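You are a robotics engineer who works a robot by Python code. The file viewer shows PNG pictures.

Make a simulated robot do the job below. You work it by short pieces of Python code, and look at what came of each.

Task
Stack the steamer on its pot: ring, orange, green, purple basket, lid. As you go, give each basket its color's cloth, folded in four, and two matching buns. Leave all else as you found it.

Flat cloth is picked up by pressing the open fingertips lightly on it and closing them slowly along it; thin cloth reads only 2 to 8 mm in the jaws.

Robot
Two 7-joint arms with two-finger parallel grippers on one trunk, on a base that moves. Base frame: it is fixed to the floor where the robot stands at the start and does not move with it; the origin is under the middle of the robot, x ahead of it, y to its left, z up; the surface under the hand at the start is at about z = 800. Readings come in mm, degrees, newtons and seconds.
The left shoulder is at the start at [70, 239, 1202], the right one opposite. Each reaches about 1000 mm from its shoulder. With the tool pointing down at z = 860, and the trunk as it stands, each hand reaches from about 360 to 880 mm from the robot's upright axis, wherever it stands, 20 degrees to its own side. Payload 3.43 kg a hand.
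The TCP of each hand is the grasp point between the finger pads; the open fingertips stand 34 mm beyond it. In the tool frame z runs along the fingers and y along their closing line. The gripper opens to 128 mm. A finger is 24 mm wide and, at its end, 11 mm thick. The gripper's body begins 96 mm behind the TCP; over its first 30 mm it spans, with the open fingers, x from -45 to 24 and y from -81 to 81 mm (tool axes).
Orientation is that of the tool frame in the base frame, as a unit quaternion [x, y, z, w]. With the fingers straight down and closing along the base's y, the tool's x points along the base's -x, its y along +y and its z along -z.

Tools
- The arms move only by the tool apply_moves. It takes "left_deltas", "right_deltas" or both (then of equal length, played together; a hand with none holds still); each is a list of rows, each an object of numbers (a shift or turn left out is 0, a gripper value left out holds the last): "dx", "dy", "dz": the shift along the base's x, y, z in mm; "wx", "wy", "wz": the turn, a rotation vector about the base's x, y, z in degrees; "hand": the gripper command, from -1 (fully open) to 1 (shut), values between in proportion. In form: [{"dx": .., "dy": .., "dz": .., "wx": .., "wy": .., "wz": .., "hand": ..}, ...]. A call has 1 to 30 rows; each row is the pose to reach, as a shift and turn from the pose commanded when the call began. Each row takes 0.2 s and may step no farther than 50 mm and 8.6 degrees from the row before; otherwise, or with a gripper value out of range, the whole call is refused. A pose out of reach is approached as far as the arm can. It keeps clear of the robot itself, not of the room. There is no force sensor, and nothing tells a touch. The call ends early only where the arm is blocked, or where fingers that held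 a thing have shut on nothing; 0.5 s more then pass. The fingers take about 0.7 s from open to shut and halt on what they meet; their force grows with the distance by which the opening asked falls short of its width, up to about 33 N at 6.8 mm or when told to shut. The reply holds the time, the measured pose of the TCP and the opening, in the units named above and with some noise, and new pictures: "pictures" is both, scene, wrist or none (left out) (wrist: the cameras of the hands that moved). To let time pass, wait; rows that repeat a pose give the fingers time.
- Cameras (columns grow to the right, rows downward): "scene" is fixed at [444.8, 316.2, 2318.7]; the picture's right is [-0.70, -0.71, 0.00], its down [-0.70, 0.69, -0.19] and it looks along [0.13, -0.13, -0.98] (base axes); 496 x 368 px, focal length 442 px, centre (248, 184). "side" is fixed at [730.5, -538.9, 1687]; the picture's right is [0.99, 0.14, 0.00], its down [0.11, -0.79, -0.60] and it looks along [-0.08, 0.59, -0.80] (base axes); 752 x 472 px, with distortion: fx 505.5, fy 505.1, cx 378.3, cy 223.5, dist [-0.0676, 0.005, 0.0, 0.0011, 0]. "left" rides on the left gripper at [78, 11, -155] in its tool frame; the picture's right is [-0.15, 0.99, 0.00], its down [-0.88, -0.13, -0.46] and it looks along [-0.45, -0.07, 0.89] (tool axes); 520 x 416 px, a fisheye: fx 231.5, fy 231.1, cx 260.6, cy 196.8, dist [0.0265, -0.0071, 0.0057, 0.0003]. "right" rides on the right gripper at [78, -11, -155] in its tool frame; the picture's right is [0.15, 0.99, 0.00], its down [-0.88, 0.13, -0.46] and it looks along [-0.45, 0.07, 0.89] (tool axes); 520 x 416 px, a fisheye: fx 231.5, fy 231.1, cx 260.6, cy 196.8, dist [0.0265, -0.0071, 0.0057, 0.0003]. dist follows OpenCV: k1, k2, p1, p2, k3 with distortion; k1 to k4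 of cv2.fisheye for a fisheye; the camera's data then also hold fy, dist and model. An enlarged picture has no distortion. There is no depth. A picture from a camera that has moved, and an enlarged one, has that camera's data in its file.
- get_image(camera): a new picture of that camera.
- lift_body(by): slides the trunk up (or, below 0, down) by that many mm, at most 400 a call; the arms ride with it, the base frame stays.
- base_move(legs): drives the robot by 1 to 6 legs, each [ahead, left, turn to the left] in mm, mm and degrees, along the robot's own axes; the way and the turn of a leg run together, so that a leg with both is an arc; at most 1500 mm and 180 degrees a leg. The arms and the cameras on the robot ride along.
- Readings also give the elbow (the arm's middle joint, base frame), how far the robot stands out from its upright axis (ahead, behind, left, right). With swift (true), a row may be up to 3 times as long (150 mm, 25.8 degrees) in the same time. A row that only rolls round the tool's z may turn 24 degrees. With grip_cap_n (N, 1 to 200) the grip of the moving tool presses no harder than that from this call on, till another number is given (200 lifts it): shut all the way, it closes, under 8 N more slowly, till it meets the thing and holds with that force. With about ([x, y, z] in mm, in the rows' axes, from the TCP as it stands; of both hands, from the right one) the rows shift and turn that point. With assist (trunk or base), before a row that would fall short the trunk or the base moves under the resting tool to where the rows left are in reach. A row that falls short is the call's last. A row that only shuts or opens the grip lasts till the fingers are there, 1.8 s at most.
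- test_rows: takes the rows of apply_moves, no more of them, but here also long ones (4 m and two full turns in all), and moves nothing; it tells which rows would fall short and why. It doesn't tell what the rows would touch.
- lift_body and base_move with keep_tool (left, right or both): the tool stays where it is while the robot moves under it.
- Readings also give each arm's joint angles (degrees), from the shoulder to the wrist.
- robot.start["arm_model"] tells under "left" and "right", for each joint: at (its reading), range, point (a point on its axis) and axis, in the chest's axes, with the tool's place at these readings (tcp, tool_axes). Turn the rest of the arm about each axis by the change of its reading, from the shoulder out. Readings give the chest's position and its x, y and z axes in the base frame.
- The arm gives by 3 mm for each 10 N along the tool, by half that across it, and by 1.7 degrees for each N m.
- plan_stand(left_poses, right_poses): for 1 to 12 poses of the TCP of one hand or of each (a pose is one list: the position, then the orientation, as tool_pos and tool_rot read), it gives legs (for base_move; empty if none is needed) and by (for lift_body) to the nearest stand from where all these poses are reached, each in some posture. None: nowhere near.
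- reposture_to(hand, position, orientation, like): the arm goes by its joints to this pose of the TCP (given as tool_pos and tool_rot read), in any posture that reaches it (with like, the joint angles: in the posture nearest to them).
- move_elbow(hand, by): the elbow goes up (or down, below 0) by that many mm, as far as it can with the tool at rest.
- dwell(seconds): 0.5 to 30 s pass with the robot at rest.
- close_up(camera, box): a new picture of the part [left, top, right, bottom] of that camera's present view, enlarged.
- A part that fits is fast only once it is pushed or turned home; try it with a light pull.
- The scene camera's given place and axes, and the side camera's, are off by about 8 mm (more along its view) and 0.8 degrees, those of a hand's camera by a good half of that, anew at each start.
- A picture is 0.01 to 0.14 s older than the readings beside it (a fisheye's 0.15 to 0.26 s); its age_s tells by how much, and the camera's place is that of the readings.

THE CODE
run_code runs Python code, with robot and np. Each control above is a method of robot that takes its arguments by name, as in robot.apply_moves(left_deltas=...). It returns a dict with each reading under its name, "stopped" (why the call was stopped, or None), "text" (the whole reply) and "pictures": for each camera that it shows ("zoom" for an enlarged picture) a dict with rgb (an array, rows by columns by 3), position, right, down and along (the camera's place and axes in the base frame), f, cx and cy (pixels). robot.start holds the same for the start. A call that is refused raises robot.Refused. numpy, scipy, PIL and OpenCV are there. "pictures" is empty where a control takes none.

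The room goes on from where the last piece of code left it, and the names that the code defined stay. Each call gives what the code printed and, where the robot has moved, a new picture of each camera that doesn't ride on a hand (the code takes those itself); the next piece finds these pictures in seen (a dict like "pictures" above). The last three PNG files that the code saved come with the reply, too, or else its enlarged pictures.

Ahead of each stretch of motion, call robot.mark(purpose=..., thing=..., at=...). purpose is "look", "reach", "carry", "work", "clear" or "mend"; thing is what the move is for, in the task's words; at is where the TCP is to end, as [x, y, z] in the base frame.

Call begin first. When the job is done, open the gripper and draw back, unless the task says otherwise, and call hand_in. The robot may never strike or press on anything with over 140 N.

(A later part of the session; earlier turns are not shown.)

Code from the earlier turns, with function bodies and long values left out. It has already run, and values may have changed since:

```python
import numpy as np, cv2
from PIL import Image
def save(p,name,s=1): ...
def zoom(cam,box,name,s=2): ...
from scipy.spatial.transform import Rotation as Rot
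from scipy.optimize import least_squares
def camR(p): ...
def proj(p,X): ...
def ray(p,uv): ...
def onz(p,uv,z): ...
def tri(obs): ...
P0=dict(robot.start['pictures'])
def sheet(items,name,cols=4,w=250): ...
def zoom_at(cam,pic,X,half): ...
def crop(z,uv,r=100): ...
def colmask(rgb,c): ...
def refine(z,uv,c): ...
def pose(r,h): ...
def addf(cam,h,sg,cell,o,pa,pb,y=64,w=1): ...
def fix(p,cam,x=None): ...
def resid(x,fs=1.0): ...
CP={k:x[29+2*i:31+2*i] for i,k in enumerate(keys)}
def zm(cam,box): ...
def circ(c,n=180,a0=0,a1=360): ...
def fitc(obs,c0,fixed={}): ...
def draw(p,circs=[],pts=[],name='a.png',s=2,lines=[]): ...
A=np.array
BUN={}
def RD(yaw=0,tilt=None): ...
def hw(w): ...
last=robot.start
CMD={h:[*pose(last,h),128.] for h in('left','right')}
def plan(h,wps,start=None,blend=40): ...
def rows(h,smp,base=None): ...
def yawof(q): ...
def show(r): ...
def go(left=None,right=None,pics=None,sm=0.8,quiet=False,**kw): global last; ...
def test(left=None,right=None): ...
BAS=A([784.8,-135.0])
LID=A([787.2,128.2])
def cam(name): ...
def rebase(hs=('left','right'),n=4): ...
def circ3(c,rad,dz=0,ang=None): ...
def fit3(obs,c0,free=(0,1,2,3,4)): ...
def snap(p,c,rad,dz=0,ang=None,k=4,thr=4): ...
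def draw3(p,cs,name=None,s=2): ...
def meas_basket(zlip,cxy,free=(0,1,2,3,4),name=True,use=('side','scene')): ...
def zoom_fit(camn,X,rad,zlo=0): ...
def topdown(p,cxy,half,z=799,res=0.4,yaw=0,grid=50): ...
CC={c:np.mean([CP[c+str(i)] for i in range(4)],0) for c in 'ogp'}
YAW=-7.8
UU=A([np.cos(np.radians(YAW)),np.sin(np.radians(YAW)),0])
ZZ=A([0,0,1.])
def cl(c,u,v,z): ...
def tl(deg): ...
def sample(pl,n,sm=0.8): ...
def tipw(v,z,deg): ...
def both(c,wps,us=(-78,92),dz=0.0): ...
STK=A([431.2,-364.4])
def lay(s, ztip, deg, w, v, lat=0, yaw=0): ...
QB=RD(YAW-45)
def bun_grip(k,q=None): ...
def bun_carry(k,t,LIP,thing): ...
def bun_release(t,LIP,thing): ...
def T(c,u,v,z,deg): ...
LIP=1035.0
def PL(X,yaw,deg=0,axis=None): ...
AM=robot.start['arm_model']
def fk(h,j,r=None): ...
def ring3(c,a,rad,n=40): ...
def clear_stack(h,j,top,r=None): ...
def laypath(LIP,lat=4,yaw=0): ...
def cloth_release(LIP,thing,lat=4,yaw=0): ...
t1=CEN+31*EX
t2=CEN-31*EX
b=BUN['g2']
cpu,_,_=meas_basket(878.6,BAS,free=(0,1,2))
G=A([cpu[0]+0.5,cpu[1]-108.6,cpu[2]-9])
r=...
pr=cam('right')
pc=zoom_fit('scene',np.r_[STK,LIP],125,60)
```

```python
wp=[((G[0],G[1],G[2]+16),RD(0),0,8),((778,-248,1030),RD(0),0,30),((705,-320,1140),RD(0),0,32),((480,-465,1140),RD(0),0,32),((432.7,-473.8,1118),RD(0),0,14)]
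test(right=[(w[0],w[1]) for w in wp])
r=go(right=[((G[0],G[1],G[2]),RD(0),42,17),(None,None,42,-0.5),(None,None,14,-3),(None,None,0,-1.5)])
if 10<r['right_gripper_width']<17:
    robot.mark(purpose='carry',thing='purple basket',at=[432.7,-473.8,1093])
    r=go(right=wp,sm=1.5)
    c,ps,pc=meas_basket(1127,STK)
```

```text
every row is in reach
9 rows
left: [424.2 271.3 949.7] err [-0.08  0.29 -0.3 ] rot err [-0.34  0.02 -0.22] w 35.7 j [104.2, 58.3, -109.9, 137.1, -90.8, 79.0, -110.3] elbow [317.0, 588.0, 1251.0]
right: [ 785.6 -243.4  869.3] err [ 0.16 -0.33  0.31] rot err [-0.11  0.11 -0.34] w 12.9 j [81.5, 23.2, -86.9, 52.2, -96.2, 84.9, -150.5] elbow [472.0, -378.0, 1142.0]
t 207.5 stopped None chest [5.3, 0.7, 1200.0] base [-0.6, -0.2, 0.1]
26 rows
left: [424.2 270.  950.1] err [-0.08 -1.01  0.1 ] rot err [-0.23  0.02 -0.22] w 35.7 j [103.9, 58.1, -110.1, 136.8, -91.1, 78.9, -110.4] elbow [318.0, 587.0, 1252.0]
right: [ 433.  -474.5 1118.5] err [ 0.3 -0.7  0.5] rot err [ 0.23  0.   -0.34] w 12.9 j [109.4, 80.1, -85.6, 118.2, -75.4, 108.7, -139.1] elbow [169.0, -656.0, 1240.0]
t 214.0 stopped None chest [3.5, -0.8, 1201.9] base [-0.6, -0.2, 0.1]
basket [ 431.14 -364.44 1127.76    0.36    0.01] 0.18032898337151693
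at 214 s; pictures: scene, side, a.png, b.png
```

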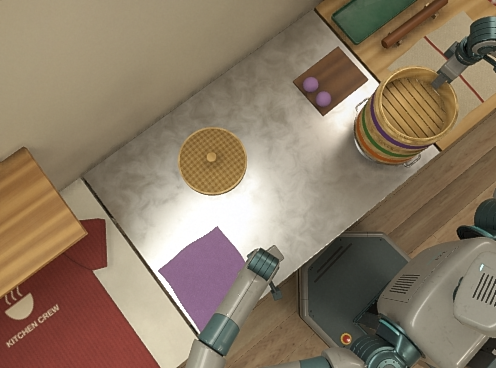

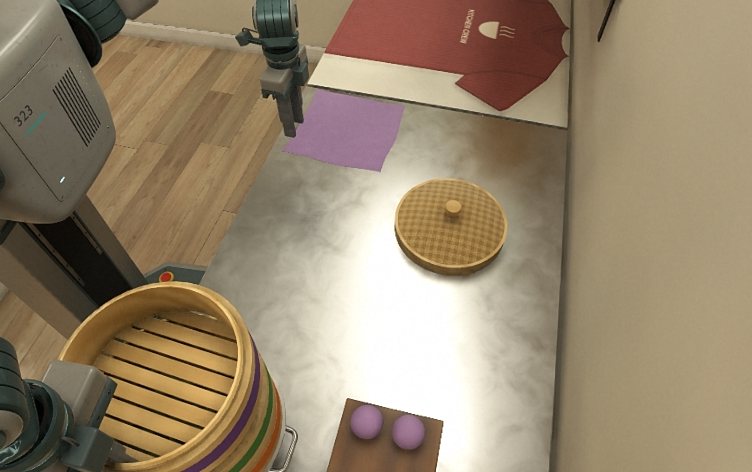

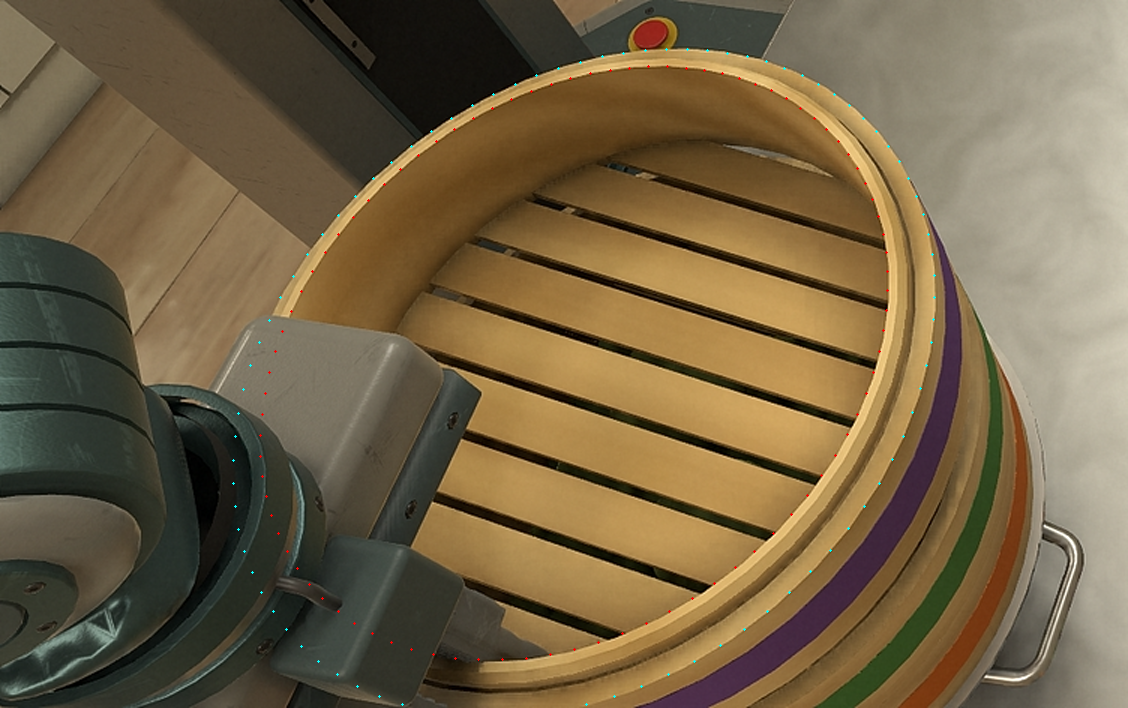

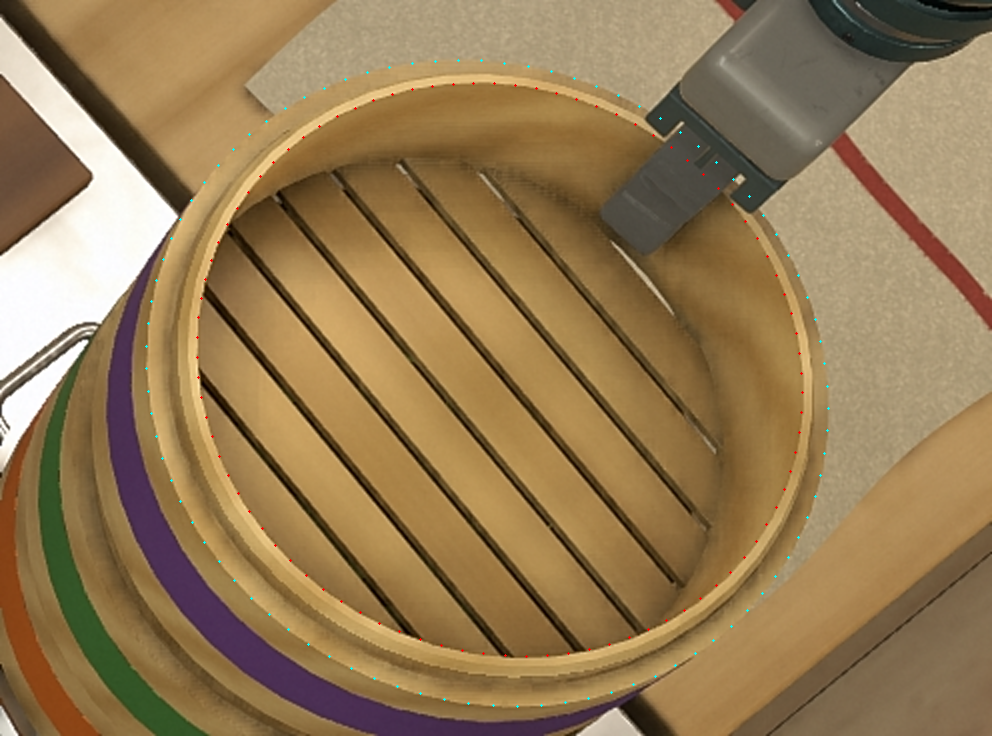

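```python
r=go(right=[((432.7,-473.6,1109),RD(0),0,7),((432.7,-473.6,1091.5),RD(0),0,4.5)])
c,ps,pc=meas_basket(last['right_tool_pos'][2]+9.3,STK)
sc=zm('scene',[270,215,420,345]); save(sc,'c.png',2)
```

```text
6 rows
left: [424.1 270.2 950.2] err [-0.18 -0.81  0.2 ] rot err [-0.23  0.02 -0.11] w 35.7 j [103.9, 58.1, -110.1, 136.8, -91.1, 78.8, -110.4] elbow [317.0, 587.0, 1252.0]
right: [ 432.5 -474.1 1094. ] err [-0.2 -0.5  2.5] rot err [ 0.23  0.   -0.34] w 12.9 j [106.8, 81.2, -86.5, 119.7, -77.5, 105.8, -139.3] elbow [163.0, -658.0, 1232.0]
t 215.4 stopped None chest [3.4, -0.7, 1202.0] base [-0.6, -0.2, 0.1]
basket [ 430.9  -363.77 1103.3     0.3     0.05] 0.18410393888727583
at 215 s; pictures: scene, side, a.png, b.png, c.png
```

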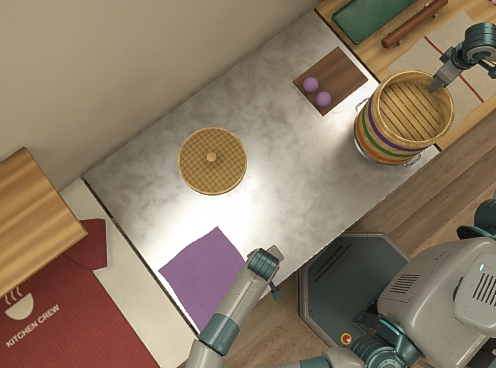

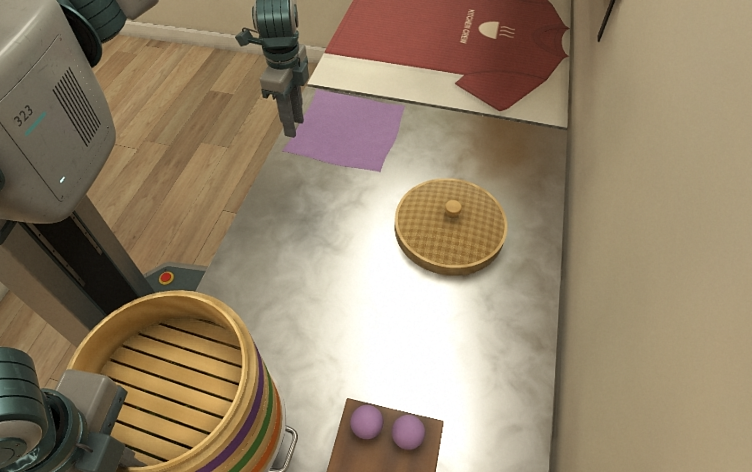

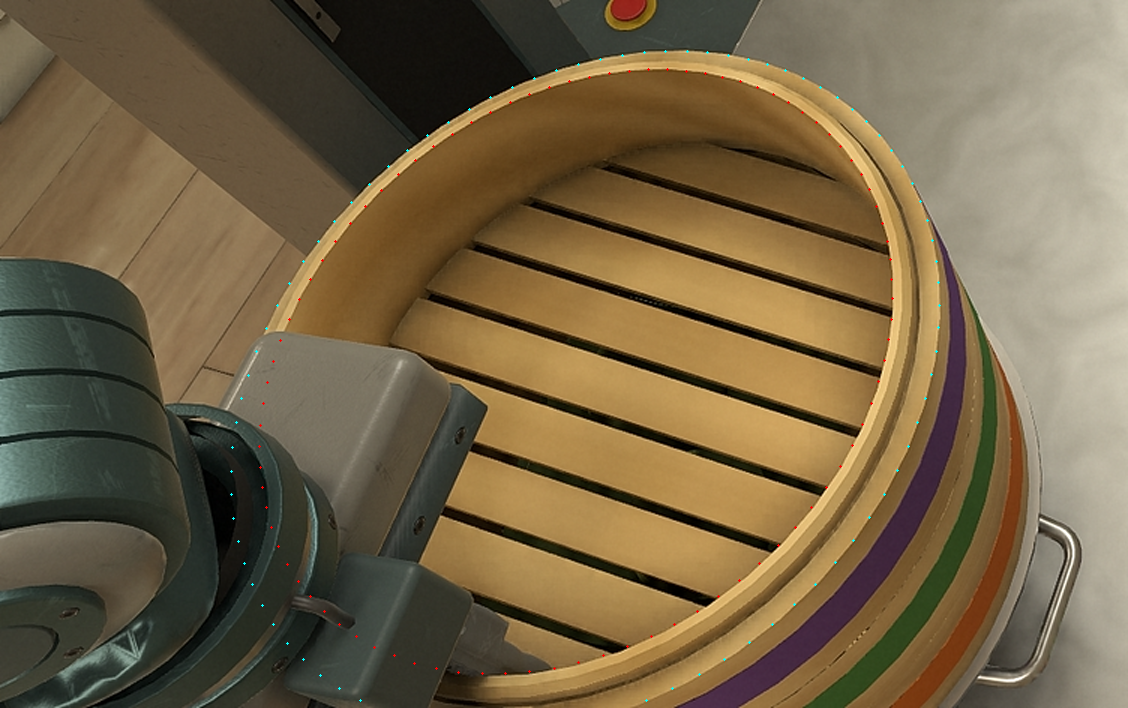

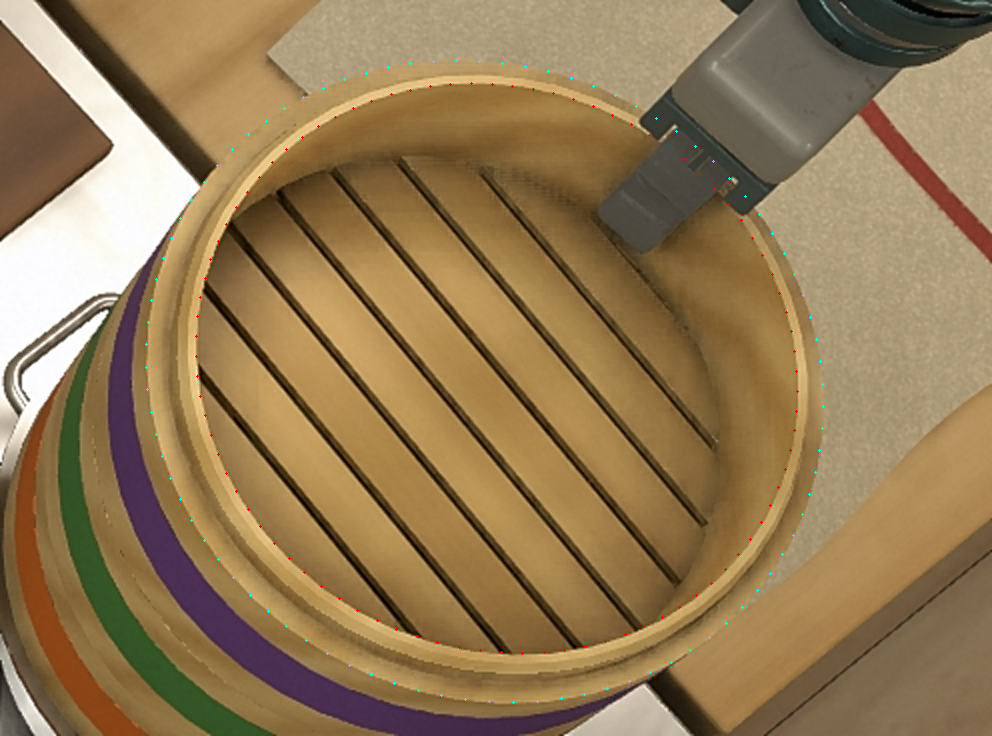

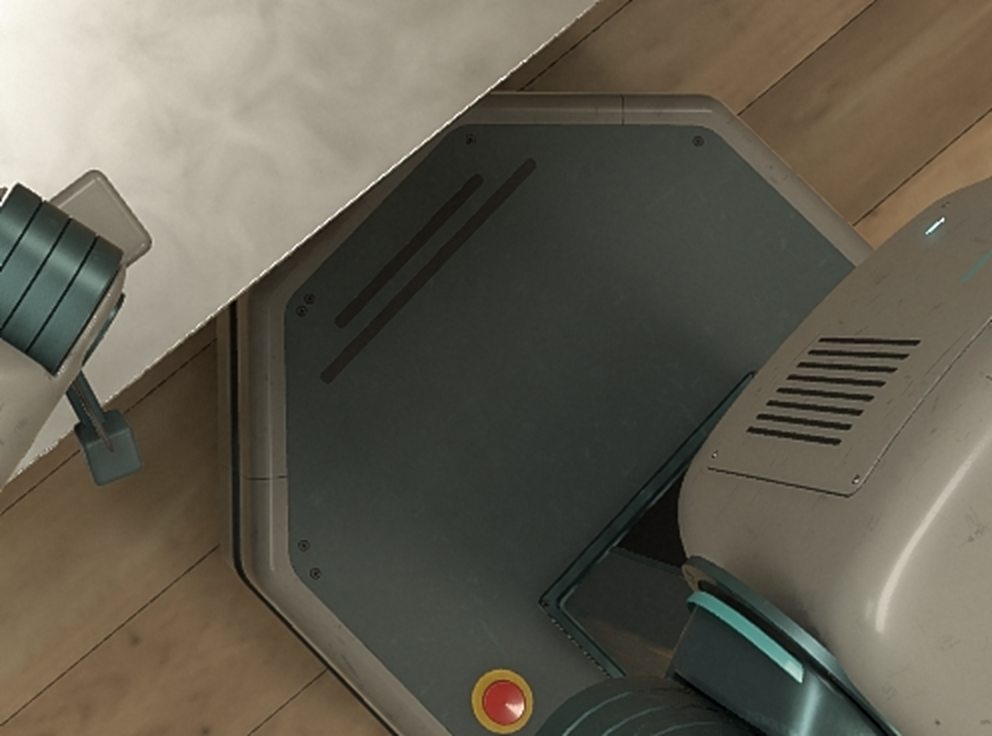

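```python
LIP=1103.3
def fake(bx,by,dz): return {'chest axes':np.eye(3),'chest position':[4.5+bx,by,1201.6+dz]}
def ik(h,p,q,r,swiv,j0=None):
    rng=A(AM[h]['range']); j0=A(last[h+'_joint angles'] if j0 is None else j0,float); Q=q.as_matrix().T
    def f(j):
        pts,ax,tcp,ta=fk(h,j,r); S_,E,W=pts[1],pts[3],pts[5]; n=(W-S_)/np.linalg.norm(W-S_); e=E-S_; e=e-n*(e@n); up=ZZ-n*n[2]; up/=np.linalg.norm(up); sd=np.cross(n,up)*(1 if h=='right' else -1)
        return np.r_[tcp-p,(ta-Q).ravel()*100,np.degrees(np.arctan2(e@up,e@sd))-swiv]
    s=least_squares(f,np.clip(j0,rng[:,0]+.1,rng[:,1]-.1),bounds=(rng[:,0],rng[:,1])); return s.x,np.linalg.norm(s.fun)
def swivel(h,r=None):
    r=r or last; pts=fk(h,r[h+'_joint angles'],r)[0]; S_,E,W=pts[1],pts[3],pts[5]; n=(W-S_)/np.linalg.norm(W-S_); e=E-S_; e=e-n*(e@n); up=ZZ-n*n[2]; up/=np.linalg.norm(up); sd=np.cross(n,up)*(1 if h=='right' else -1); return np.degrees(np.arctan2(e@up,e@sd))
print('swivel now',swivel('right'))
for bx,by,dz in[(20,190,0),(20,190,100),(20,190,150),(0,0,100)]:
    r_=fake(bx,by,dz); print('--',bx,by,dz)
    for nm,p,q in[('p1',np.r_[BUN['p1'][:2],848],QB),('p2',np.r_[BUN['p2'][:2],848],QB),('lid',np.r_[LID,885],RD(-20)),('far',cl('p',92,-2,834),RD(YAW)),('lay0',*laypath(LIP)[0][:2]),('lay5',*laypath(LIP)[-1][:2])]:
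        out=[]
        for sw in(0,25,50,70):
            j,e=ik('right',p,q,r_,sw,[90,40,-90,90,-90,85,-90]); out.append(f"{sw}: e{e:.0f} c{clear_stack('right',j,LIP,r_):.0f}")
        print(nm,out)
save(cam('right'),'b.png',2)
```

```text
swivel now -11.45713552837983
-- 20 190 0
p1 ['0: e0 c-50', '25: e0 c-13', '50: e6 c13', '70: e25 c15']
p2 ['0: e0 c-44', '25: e0 c1', '50: e0 c38', '70: e19 c39']
lid ['0: e0 c129', '25: e0 c157', '50: e0 c196', '70: e12 c208']
far ['0: e0 c234', '25: e0 c253', '50: e2 c277', '70: e18 c279']
lay0 ['0: e0 c208', '25: e15 c236', '50: e38 c240', '70: e57 c242']
lay5 ['0: e13 c138', '25: e29 c154', '50: e59 c136', '70: e77 c138']
-- 20 190 100
p1 ['0: e0 c-35', '25: e0 c-2', '50: e0 c27', '70: e19 c30']
p2 ['0: e0 c-15', '25: e0 c19', '50: e0 c50', '70: e14 c56']
lid ['0: e0 c170', '25: e0 c198', '50: e0 c231', '70: e14 c239']
far ['0: e0 c267', '25: e0 c290', '50: e10 c305', '70: e25 c308']
lay0 ['0: e0 c254', '25: e15 c283', '50: e38 c287', '70: e57 c290']
lay5 ['0: e17 c149', '25: e29 c157', '50: e43 c160', '70: e56 c162']
-- 20 190 150
p1 ['0: e0 c-27', '25: e0 c4', '50: e0 c30', '70: e16 c35']
p2 ['0: e0 c0', '25: e0 c28', '50: e0 c52', '70: e10 c57']
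lid ['0: e0 c205', '25: e0 c225', '50: e0 c249', '70: e15 c253']
far ['0: e0 c293', '25: e0 c314', '50: e14 c321', '70: e30 c325']
lay0 ['0: e0 c273', '25: e15 c292', '50: e38 c292', '70: e56 c291']
lay5 ['0: e20 c156', '25: e30 c158', '50: e42 c161', '70: e54 c162']
-- 0 0 100
p1 ['0: e0 c-28', '25: e0 c12', '50: e0 c38', '70: e19 c40']
p2 ['0: e0 c-17', '25: e0 c31', '50: e0 c62', '70: e16 c66']
lid ['0: e31 c144', '25: e31 c144', '50: e31 c143', '70: e36 c145']
far ['0: e80 c131', '25: e85 c136', '50: e94 c141', '70: e103 c145']
lay0 ['0: e0 c216', '25: e0 c261', '50: e6 c272', '70: e24 c272']
lay5 ['0: e0 c151', '25: e17 c150', '50: e40 c148', '70: e59 c147']
at 215 s; pictures: b.png
```

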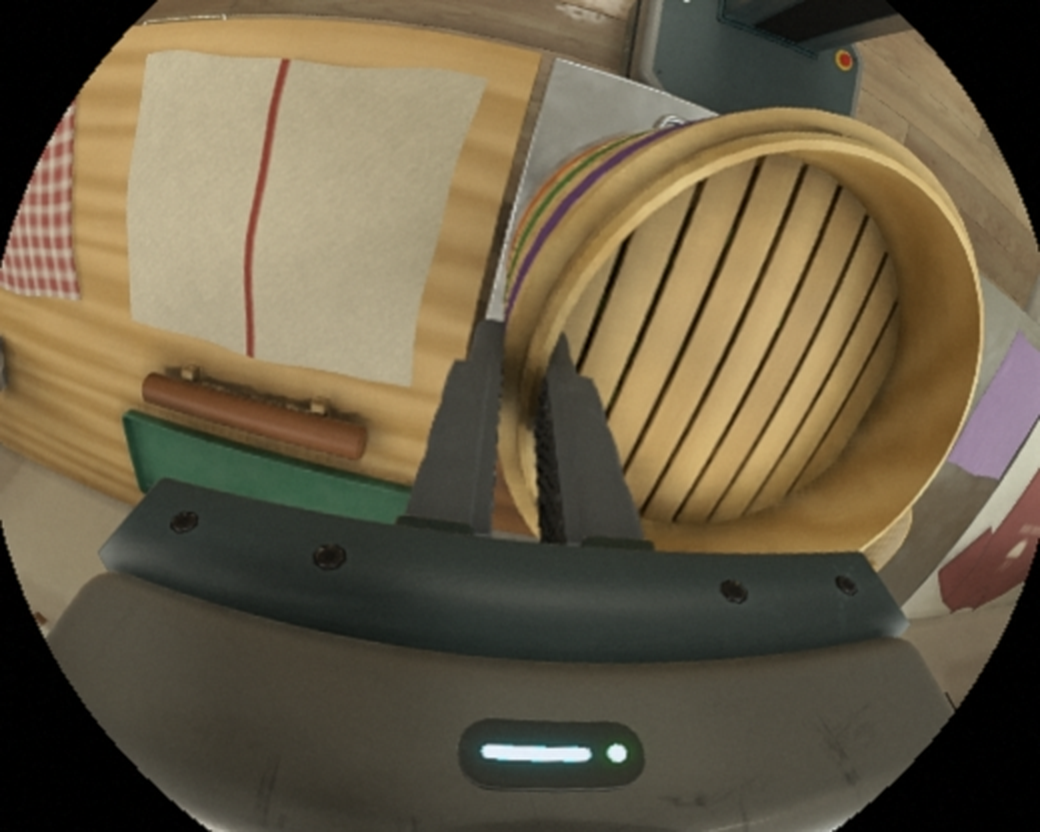

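```python
def lean(yaw,deg):
    # lean toward the tool's +x side (the camera's side), about the closing line
    q=RD(yaw); return Rot.from_rotvec(np.cross(ZZ,q.apply([1,0,0]))*np.radians(deg))*q
print(lean(-27,20).apply([0,0,-1]))
for bx,by,dz in[(-28,-200,75),(-22,-170,75),(-10,-200,75),(-35,-260,75)]:
    r_=fake(bx,by,dz); print('--',bx,by,dz)
    for nm,X,q,off_ in[('p1',BUN['p1'],lean(-27,20),20),('p2',BUN['p2'],lean(-27,20),20),('lid',np.r_[LID,868],lean(0,20),20),('put1',np.r_[t1[:2],1066],lean(-40,20),20),('put2',np.r_[t2[:2],1066],lean(-40,20),20),('over',np.r_[t2[:2],1150],lean(-40,20),20),('lidtop',np.r_[STK,1200],lean(-50,20),20)]:
        p=X-q.apply([0,0,off_]); j,e=ik('left',p,q,r_,0,[90,20,-95,90,-90,85,-90]); print(nm,f"e{e:.0f} c{clear_stack('left',j,LIP,r_):.0f}",np.round(j))
    for i in(0,5):
        j,e=ik('right',*laypath(LIP)[i][:2],r_,0,[90,40,-90,90,-90,85,-90]); print('lay',i,f'e{e:.0f}',np.round(j))
Sx=fix(P0['scene'],'scene'); print([onz(Sx,[(85,232)],z) for z in(1200,1400,1600)])
```

```text
[-0.3   0.16  0.94]
-- -28 -200 75
p1 e0 c21 [  74.    3.  -99.   70. -117.   62. -131.]
p2 e0 c74 [  74.   -5.  -98.   47. -108.   57. -148.]
lid e0 c392 [  74.   35.  -88.   64. -109.   61. -147.]
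put1 e0 c153 [  92.    3.  -87.  120. -106.   87. -102.]
put2 e0 c151 [  92.   -2.  -88.  108. -106.   85. -109.]
over e0 c225 [  99.   -2.  -81.  106.  -98.   89. -111.]
lidtop e0 c275 [ 103.    2.  -77.  110.  -90.   88. -121.]
lay 0 e0 [105.  22. -80. 115. -71.  98. -84.]
lay 5 e0 [  95.   64.  -92.  128.  -76.   69. -118.]
-- -22 -170 75
p1 e0 c21 [  74.   -1.  -99.   67. -117.   62. -130.]
p2 e0 c74 [  74.   -9.  -98.   43. -108.   57. -148.]
lid e0 c392 [  74.   34.  -88.   67. -111.   62. -142.]
put1 e0 c153 [  92.   -1.  -87.  117. -106.   87. -101.]
put2 e0 c151 [  92.   -6.  -88.  105. -106.   85. -109.]
over e0 c225 [  99.   -6.  -81.  102.  -98.   89. -111.]
lidtop e0 c275 [ 103.   -2.  -76.  106.  -91.   89. -120.]
lay 0 e0 [105.  26. -80. 118. -70.  98. -85.]
lay 5 e0 [  95.   68.  -93.  128.  -74.   70. -123.]
-- -10 -200 75
p1 e0 c21 [  74.    4.  -99.   74. -119.   63. -128.]
p2 e0 c78 [  74.   -3.  -98.   54. -111.   59. -143.]
lid e0 c392 [  74.   38.  -87.   70. -111.   62. -144.]
put1 e0 c153 [  92.    2.  -87.  123. -106.   88.  -99.]
put2 e0 c151 [  92.   -3.  -87.  111. -106.   86. -106.]
over e0 c225 [  99.   -3.  -80.  108.  -98.   90. -108.]
lidtop e0 c275 [ 103.    2.  -76.  112.  -90.   89. -118.]
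lay 0 e0 [105.  22. -79. 117. -70.  98. -81.]
lay 5 e0 [  95.   65.  -92.  131.  -76.   69. -116.]
-- -35 -260 75
p1 e0 c21 [  74.   10.  -98.   76. -118.   62. -133.]
p2 e0 c73 [  74.    3.  -96.   55. -110.   58. -149.]
lid e0 c354 [  74.   38.  -86.   58. -106.   60. -156.]
put1 e0 c153 [  92.   11.  -87.  127. -105.   86. -104.]
put2 e0 c151 [  92.    6.  -88.  116. -105.   84. -110.]
over e0 c227 [  99.    6.  -81.  113.  -96.   88. -112.]
lidtop e0 c277 [ 103.   11.  -77.  116.  -88.   87. -123.]
lay 0 e0 [104.  13. -79. 108. -73.  99. -83.]
lay 5 e0 [  94.   55.  -90.  128.  -79.   68. -109.]
[array([[ 791.42,  526.77, 1200.  ]]), array([[ 728.87,  487.19, 1400.  ]]), array([[ 666.32,  447.6 , 1600.  ]])]
at 215 s; pictures: none, as the robot has not moved
```

```python
d=ray(Sx,[(25,147)])[0]; t=((A([1029,124,0])-Sx['position'])@UU)/(d@UU); Xw=Sx['position']+d*t; print('shelf at wall',Xw,'front corner',onz(Sx,[(88,232)],Xw[2]))
robot.mark(purpose='clear',thing='purple basket',at=[432.7,-473.8,1169])
r=go(right=[((432.6,-473.8,1093.7),RD(0),36,-2.5),(None,None,36,-0.7)],quiet=True)
r=robot.lift_body(by=75); last=r
for h in('left','right'): CMD[h][0]=CMD[h][0]+A([0,0,75.])
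show(r)
c,ps,pc=meas_basket(LIP,STK)
```

```text
shelf at wall [1080.21  497.85 1175.21] front corner [[ 793.82  526.26 1175.21]]
left: [ 424.5  270.3 1024.4] err [ 0.22 -0.71 -0.6 ] rot err [-0.22  0.13 -0.11] w 35.7 j [104.7, 58.0, -111.0, 136.7, -90.9, 78.4, -110.5] elbow [318.0, 586.0, 1329.0]
right: [ 432.9 -474.3 1167.7] err [ 0.3 -0.5 -1. ] rot err [ 0.11  0.23 -0.34] w 35.7 j [109.1, 81.1, -89.3, 119.5, -77.3, 105.4, -139.5] elbow [163.0, -658.0, 1309.0]
t 218.3 stopped None chest [3.5, -0.7, 1275.8] base [-0.6, -0.2, 0.1]
basket [ 431.04 -363.72 1102.52   -0.01    0.09] 0.18016996723156353
at 218 s; pictures: scene, side, a.png, b.png
```

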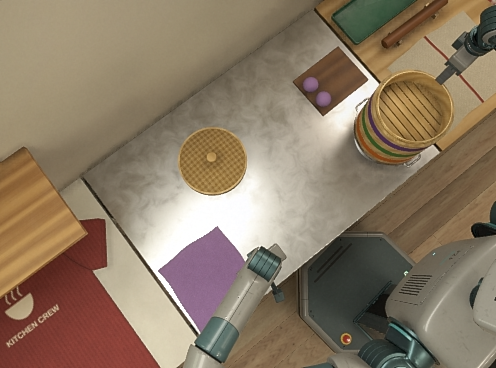

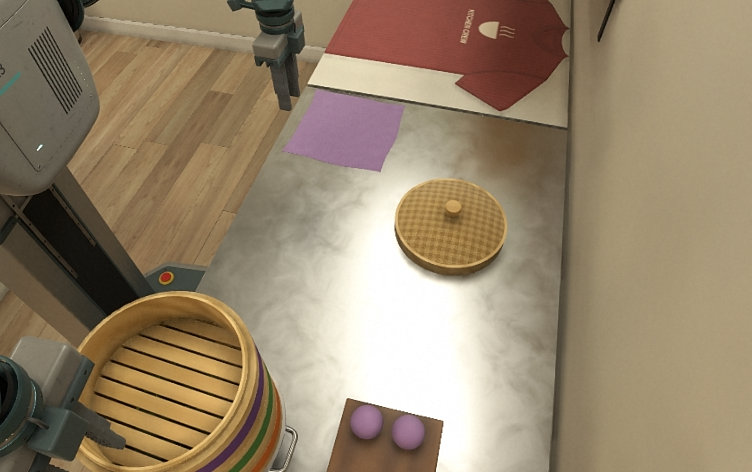

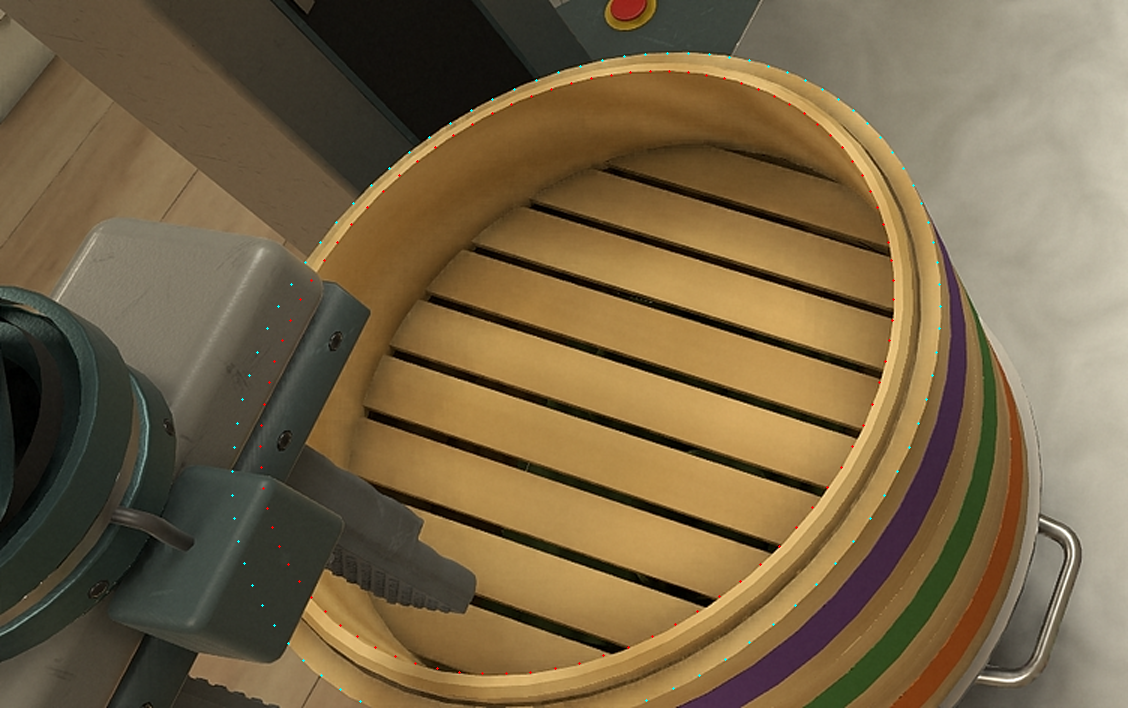

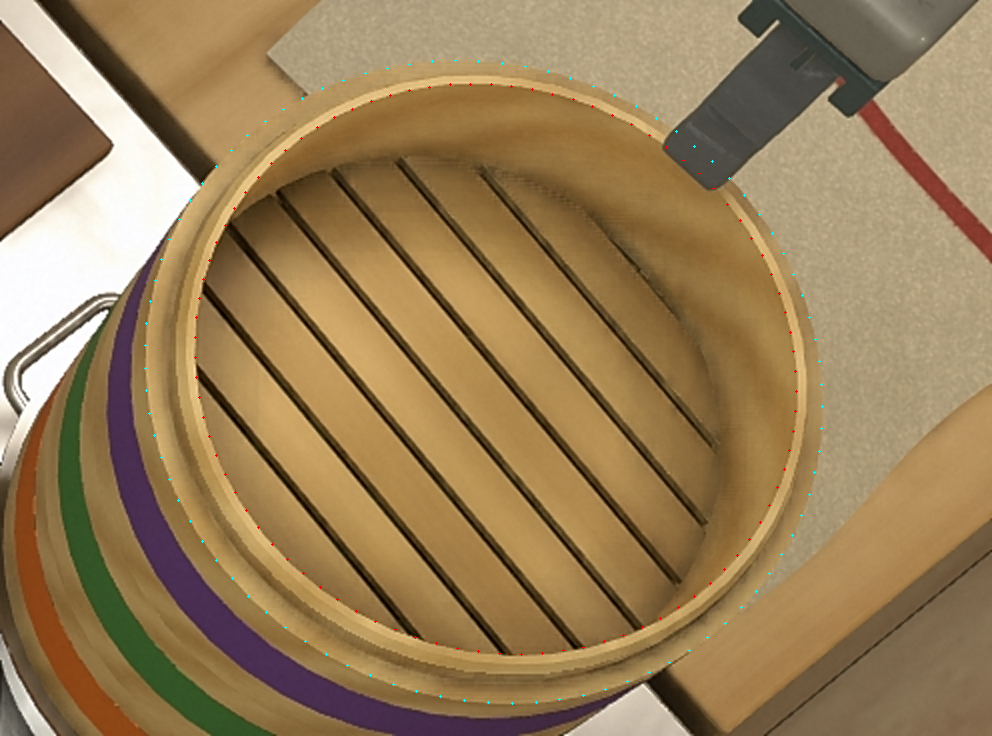

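```python
LIP=1102.6; STK=A([431.0,-363.8])
robot.mark(purpose='reach',thing='purple cloth',at=list(cl('p',92,-2,834)))
before={h:pose(last,h)[0] for h in('left','right')}
r=robot.base_move(legs=[[28,255,0]]); last=r
def rebase_all():
    for h in('left','right'): CMD[h][0],CMD[h][1]=pose(last,h)
rebase_all(); show(r); print(r['text'][:300])
pl=cam('left'); draw(pl,pts=[np.r_[CP['p%d'%i],800.5] for i in range(4)],name='a.png',s=2)
Image.fromarray(np.hstack([topdown(pp,CC['p'],160,z=800.5,yaw=YAW,res=0.5) for pp in(pl,zm('side',[270,75,420,185]))])).save('c.png')
```

```text
left: [ 451.2  526.4 1025.3] err [0. 0. 0.] rot err [0. 0. 0.] w 35.7 j [104.8, 58.0, -110.9, 136.9, -90.8, 78.4, -110.4] elbow [344.0, 843.0, 1329.0]
right: [ 461.5 -217.6 1169.1] err [0. 0. 0.] rot err [0. 0. 0.] w 35.7 j [109.3, 81.3, -89.1, 119.6, -77.2, 105.4, -139.5] elbow [191.0, -402.0, 1309.0]
t 221.0 stopped None chest [31.4, 254.6, 1275.7] base [29.6, 255.5, 0.1]
t: 221.0
left_tool_pos: [451.2, 526.4, 1025.3]
left_tool_rot: [0.068, 0.998, -0.002, 0.0]
left_gripper_width: 35.7
left_joint angles: [104.8, 58.0, -110.9, 136.9, -90.8, 78.4, -110.4]
left_elbow: [344.0, 843.0, 1329.0]
right_tool_pos: [461.5, -217.6, 1169.1]
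right_tool_rot: [0.002, 1.0, 0.003, 0.001
at 221 s; pictures: scene, side, a.png, c.png
```

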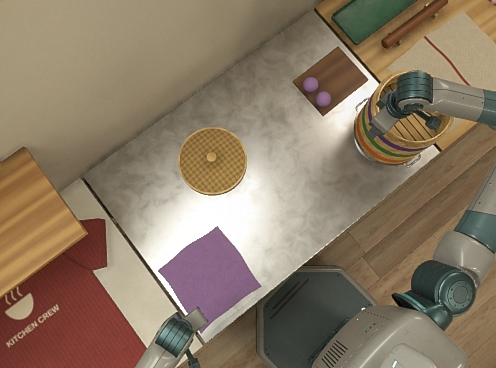

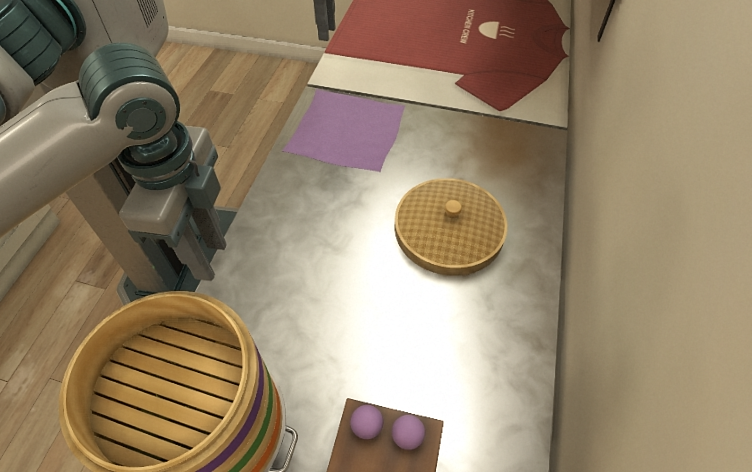

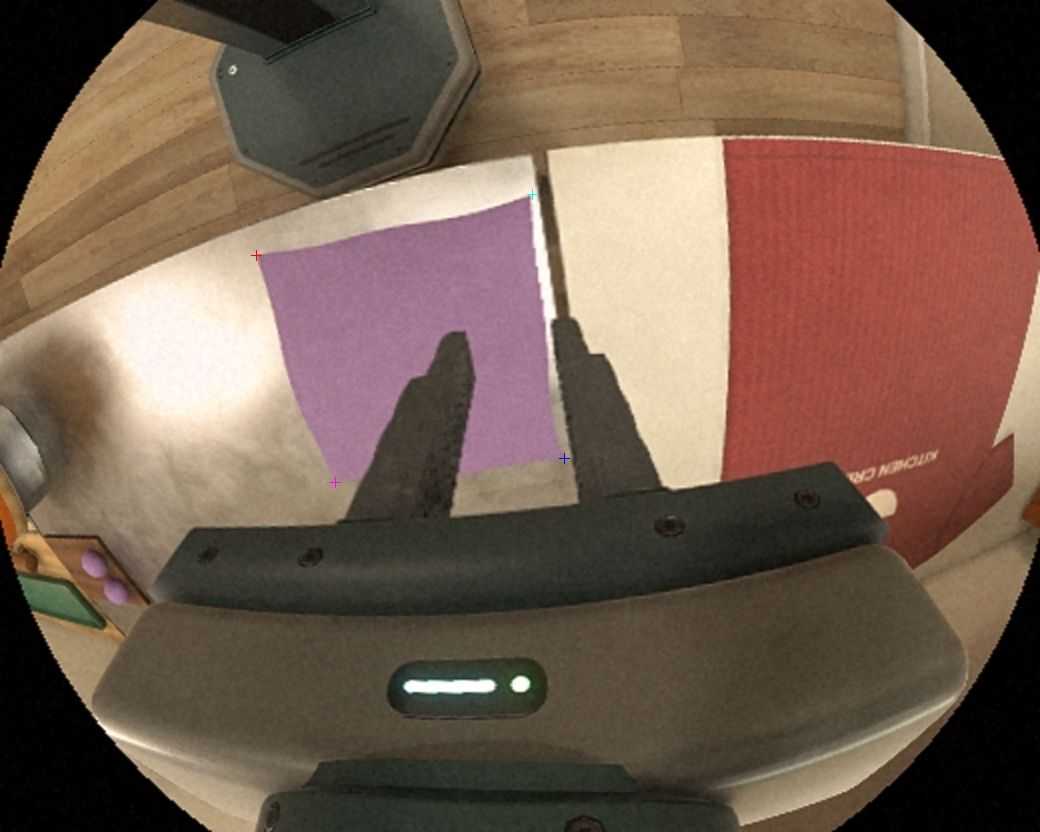

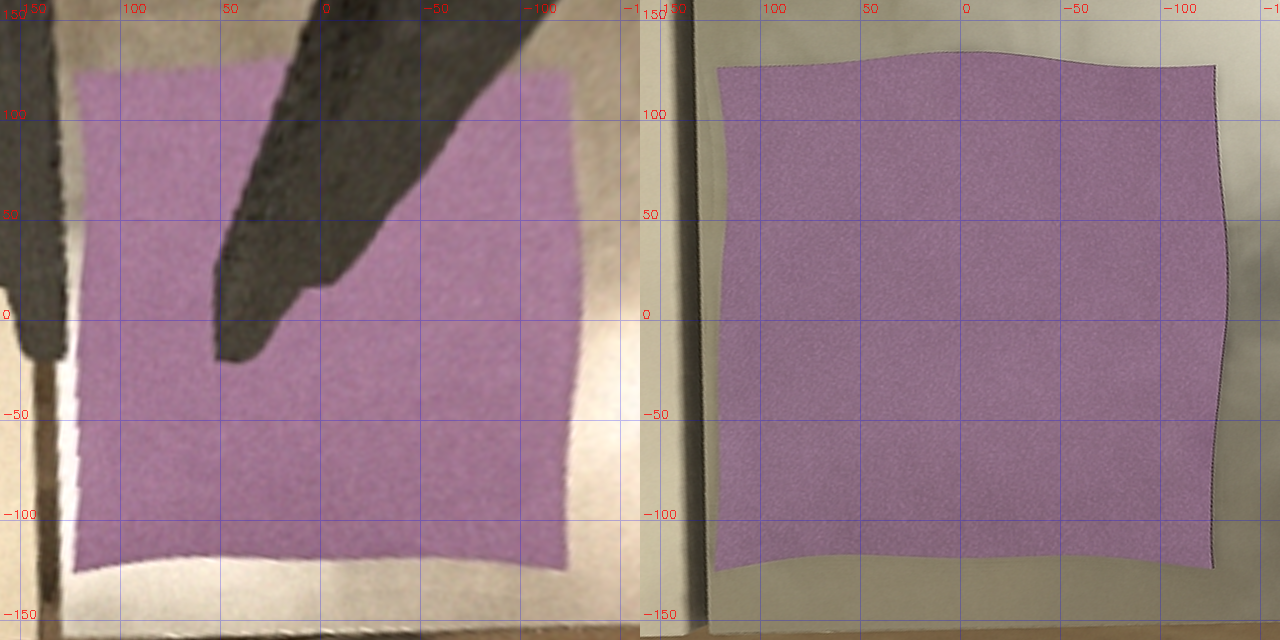

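```python
seq=[(-2,900,0),(-2,800,0),(-2,860,0),(-80,930,0),(-185,928,0),(-120,860,20),(-63,811,32),(-40,830,30)]
test(left=[T('p',-78,*s) for s in seq],right=[T('p',92,*s) for s in seq])
r=go(right=[((530,30,1160),RD(YAW),36,44),(cl('p',90,-130,1060),RD(YAW),36,44),(cl('p',92,-20,930),RD(YAW),36,42),(cl('p',92,-2,880),RD(YAW),36,32),(cl('p',92,-2,845),RD(YAW),36,18),(cl('p',92,-2,833.6),RD(YAW),36,5)],
     left=[(cl('p',-78,10,900),RD(YAW),36,12),(cl('p',-78,-2,845),RD(YAW),36,12),(cl('p',-78,-2,833.1),RD(YAW),36,5)],sm=1.2)
```

```text
every row is in reach
24 rows
left: [431.1 423.5 834.8] err [0.1  1.91 1.7 ] rot err [-0.23  0.02  0.  ] w 35.7 j [80.2, 37.7, -117.4, 129.5, -118.8, 70.3, -89.1] elbow [446.0, 735.0, 1201.0]
right: [599.3 400.7 835.7] err [-0.13  2.19  2.1 ] rot err [-0.01 -0.11 -0.11] w 35.7 j [77.5, -5.3, -105.1, 72.3, -98.4, 73.1, -91.4] elbow [510.0, 88.0, 1176.0]
t 226.1 stopped None chest [32.8, 257.6, 1275.6] base [29.6, 255.5, 0.1]
at 226 s; pictures: scene, side
```

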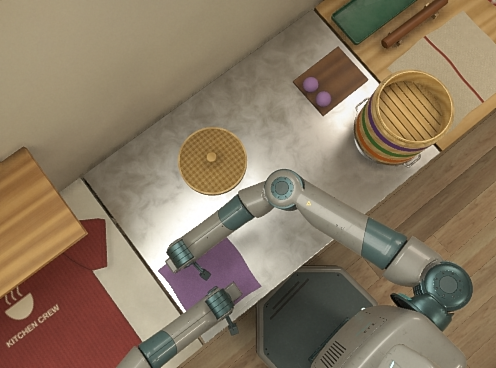

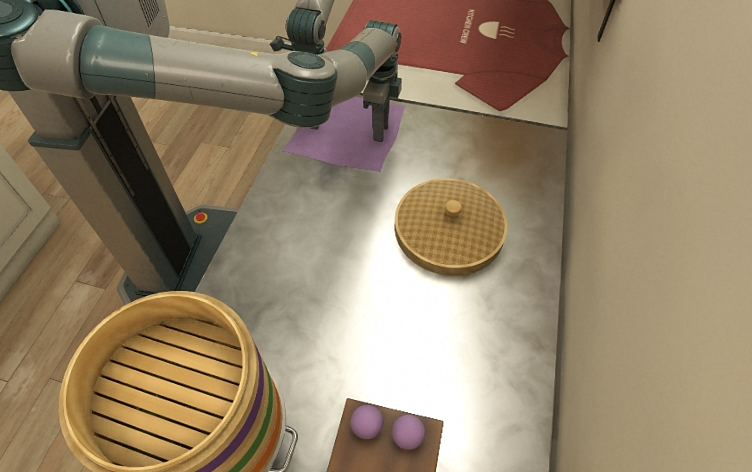

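```python
robot.mark(purpose='work',thing='purple cloth',at=list(cl('p',92,-45,840)))
r=go(left=[(None,None,0,-7),(None,None,0,-1)],right=[(None,None,0,-7),(None,None,0,-1)])
save(cam('right'),'a.png',1.2)
if min(r['left_gripper_width'],r['right_gripper_width'])>1.0:
    r=go(**both('p',[(-2,860,None,0,12),(-6,930,None,0,18),(-25,968,None,0,18),(-150,972,None,0,24),(-185,964,None,0,14)]),sm=1.5)
    print('clear',clear_stack('right',last['right_joint angles'],LIP))
save(cam('left'),'b.png',1.2);save(cam('right'),'c.png',1.2)
```

```text
9 rows
left: [431.1 423.2 834.8] err [0.1  1.61 1.7 ] rot err [-0.24 -0.1  -0.11] w 1.8 j [80.2, 37.7, -117.4, 129.5, -118.9, 70.3, -89.2] elbow [446.0, 735.0, 1201.0]
right: [599.6 400.5 835.7] err [0.17 1.99 2.1 ] rot err [-0.11  0.01 -0.11] w 1.8 j [77.5, -5.4, -105.0, 72.0, -98.2, 73.2, -91.7] elbow [510.0, 89.0, 1176.0]
t 228.1 stopped None chest [32.3, 257.2, 1275.5] base [29.6, 255.5, 0.1]
18 rows
left: [406.7 242.4 964. ] err [0.53 2.12 0.  ] rot err [-0.11  0.01 -0.11] w 1.8 j [91.2, 11.3, -104.8, 128.0, -98.3, 77.8, -70.6] elbow [523.0, 550.0, 1277.0]
right: [574.4 218.  964.3] err [-0.19  0.79  0.3 ] rot err [-0.11  0.01 -0.11] w 1.8 j [89.9, 21.2, -101.4, 106.0, -93.6, 79.1, -86.7] elbow [510.0, -108.0, 1269.0]
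t 233.0 stopped None chest [33.4, 255.5, 1276.2] base [29.6, 255.5, 0.1]
clear 164.94757637319626
at 233 s; pictures: scene, side, a.png, b.png, c.png
```

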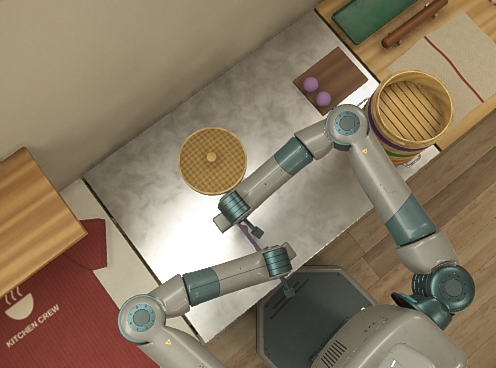

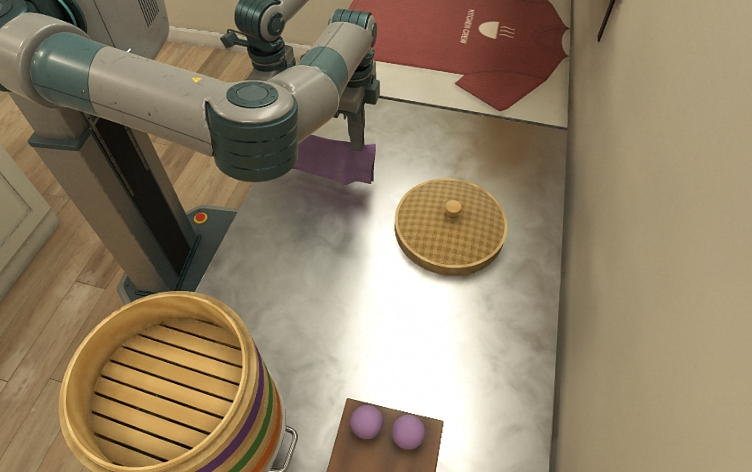

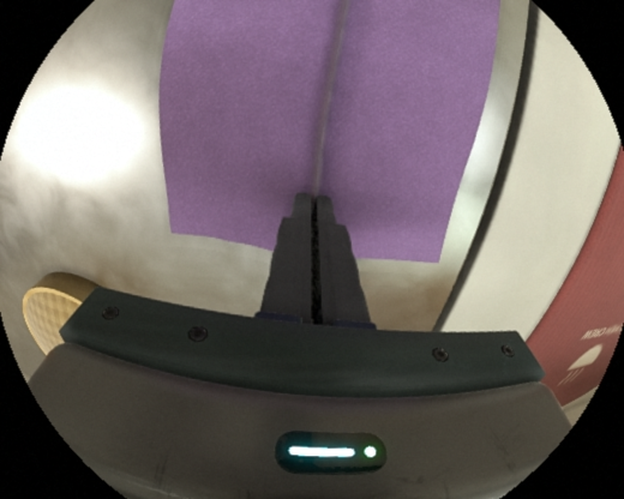

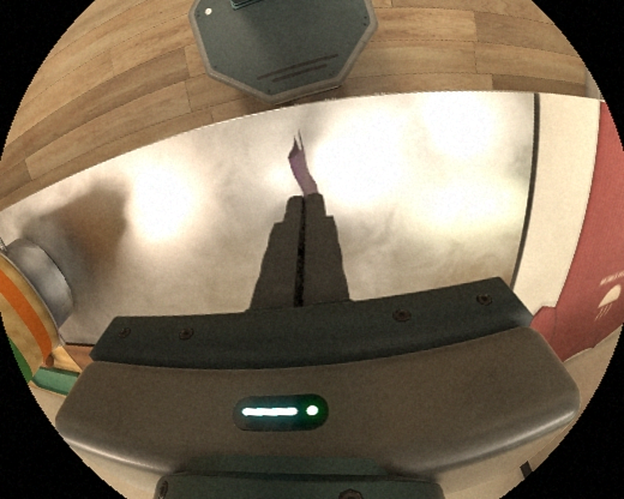

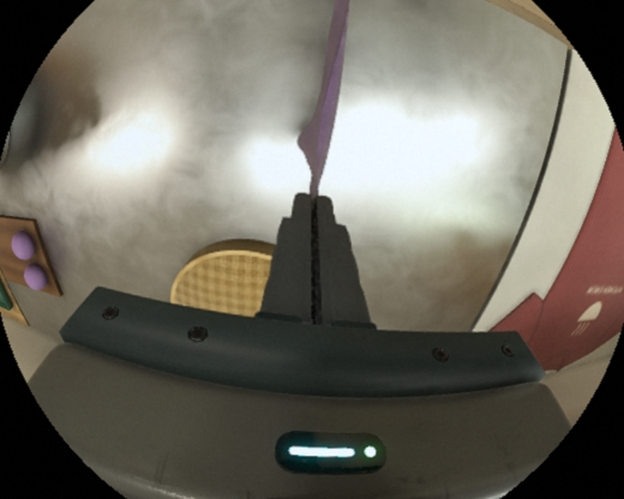

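```python
wp=[(*tipw(-168,908,6),0,13),(*tipw(-118,860,20),0,15),(*tipw(-78,824,29),0,13),(*tipw(-63,811,32),0,7)]
r=go(**both('p',wp),sm=1.2)
if not r['stopped']:
    robot.mark(purpose='clear',thing='purple cloth',at=list(cl('p',4,-114,890)))
    wp=[(*tipw(-62,812,32),13,-1.5),(None,None,None,13,-1.0),(*tipw(-40,830,30),13,10)]
    r=go(**both('p',wp),quiet=True)
    r=go(left=[(cl('p',-66,40,920),RD(YAW,-UU*12),40,25),(cl('p',-40,110,1010),RD(-12),72,25)],right=[(cl('p',80,-40,905),RD(-35,-UU*15),36,25),(cl('p',4,-114,890),RD(YAW-90),44,25)],sm=1.5)
ps=zm('side',[250,110,420,220]); save(ps,'a.png',1.5)
pr=cam('right')
Image.fromarray(np.hstack([topdown(pp,cl('p',0,-100,0)[:2],160,z=803,yaw=YAW,res=0.5) for pp in(pr,zm('scene',[175,200,295,315]))])).save('c.png')
```

```text
17 rows
left: [425.6 380.9 839.6] err [ 0.43  1.9  -0.23] rot err [-0.2   0.27 -0.03] w 1.8 j [73.7, 50.1, -113.4, 125.9, -109.5, 38.0, -111.3] elbow [378.0, 806.0, 1180.0]
right: [593.6 356.2 839.7] err [ 0.    0.27 -0.13] rot err [ 0.25 -0.09  0.07] w 1.8 j [77.1, -20.4, -115.2, 49.1, -91.7, 97.7, -100.0] elbow [476.0, 194.0, 1175.0]
t 238.1 stopped None chest [33.0, 258.4, 1275.8] base [29.6, 255.5, 0.1]
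15 rows
left: [ 483.7  529.8 1009.1] err [-0.15  2.41 -0.9 ] rot err [-0.1   0.13  0.07] w 72.3 j [103.8, 55.8, -112.9, 131.2, -91.8, 76.3, -117.9] elbow [357.0, 833.0, 1328.0]
right: [497.4 299.5 889.9] err [ 0.36  0.01 -0.1 ] rot err [ 0.   -0.   -0.07] w 43.5 j [81.7, 10.6, -104.4, 108.2, -103.2, 77.6, 18.1] elbow [520.0, -30.0, 1207.0]
t 243.8 stopped None chest [32.8, 257.6, 1276.3] base [29.6, 255.5, 0.1]
at 244 s; pictures: scene, side, a.png, c.png
```

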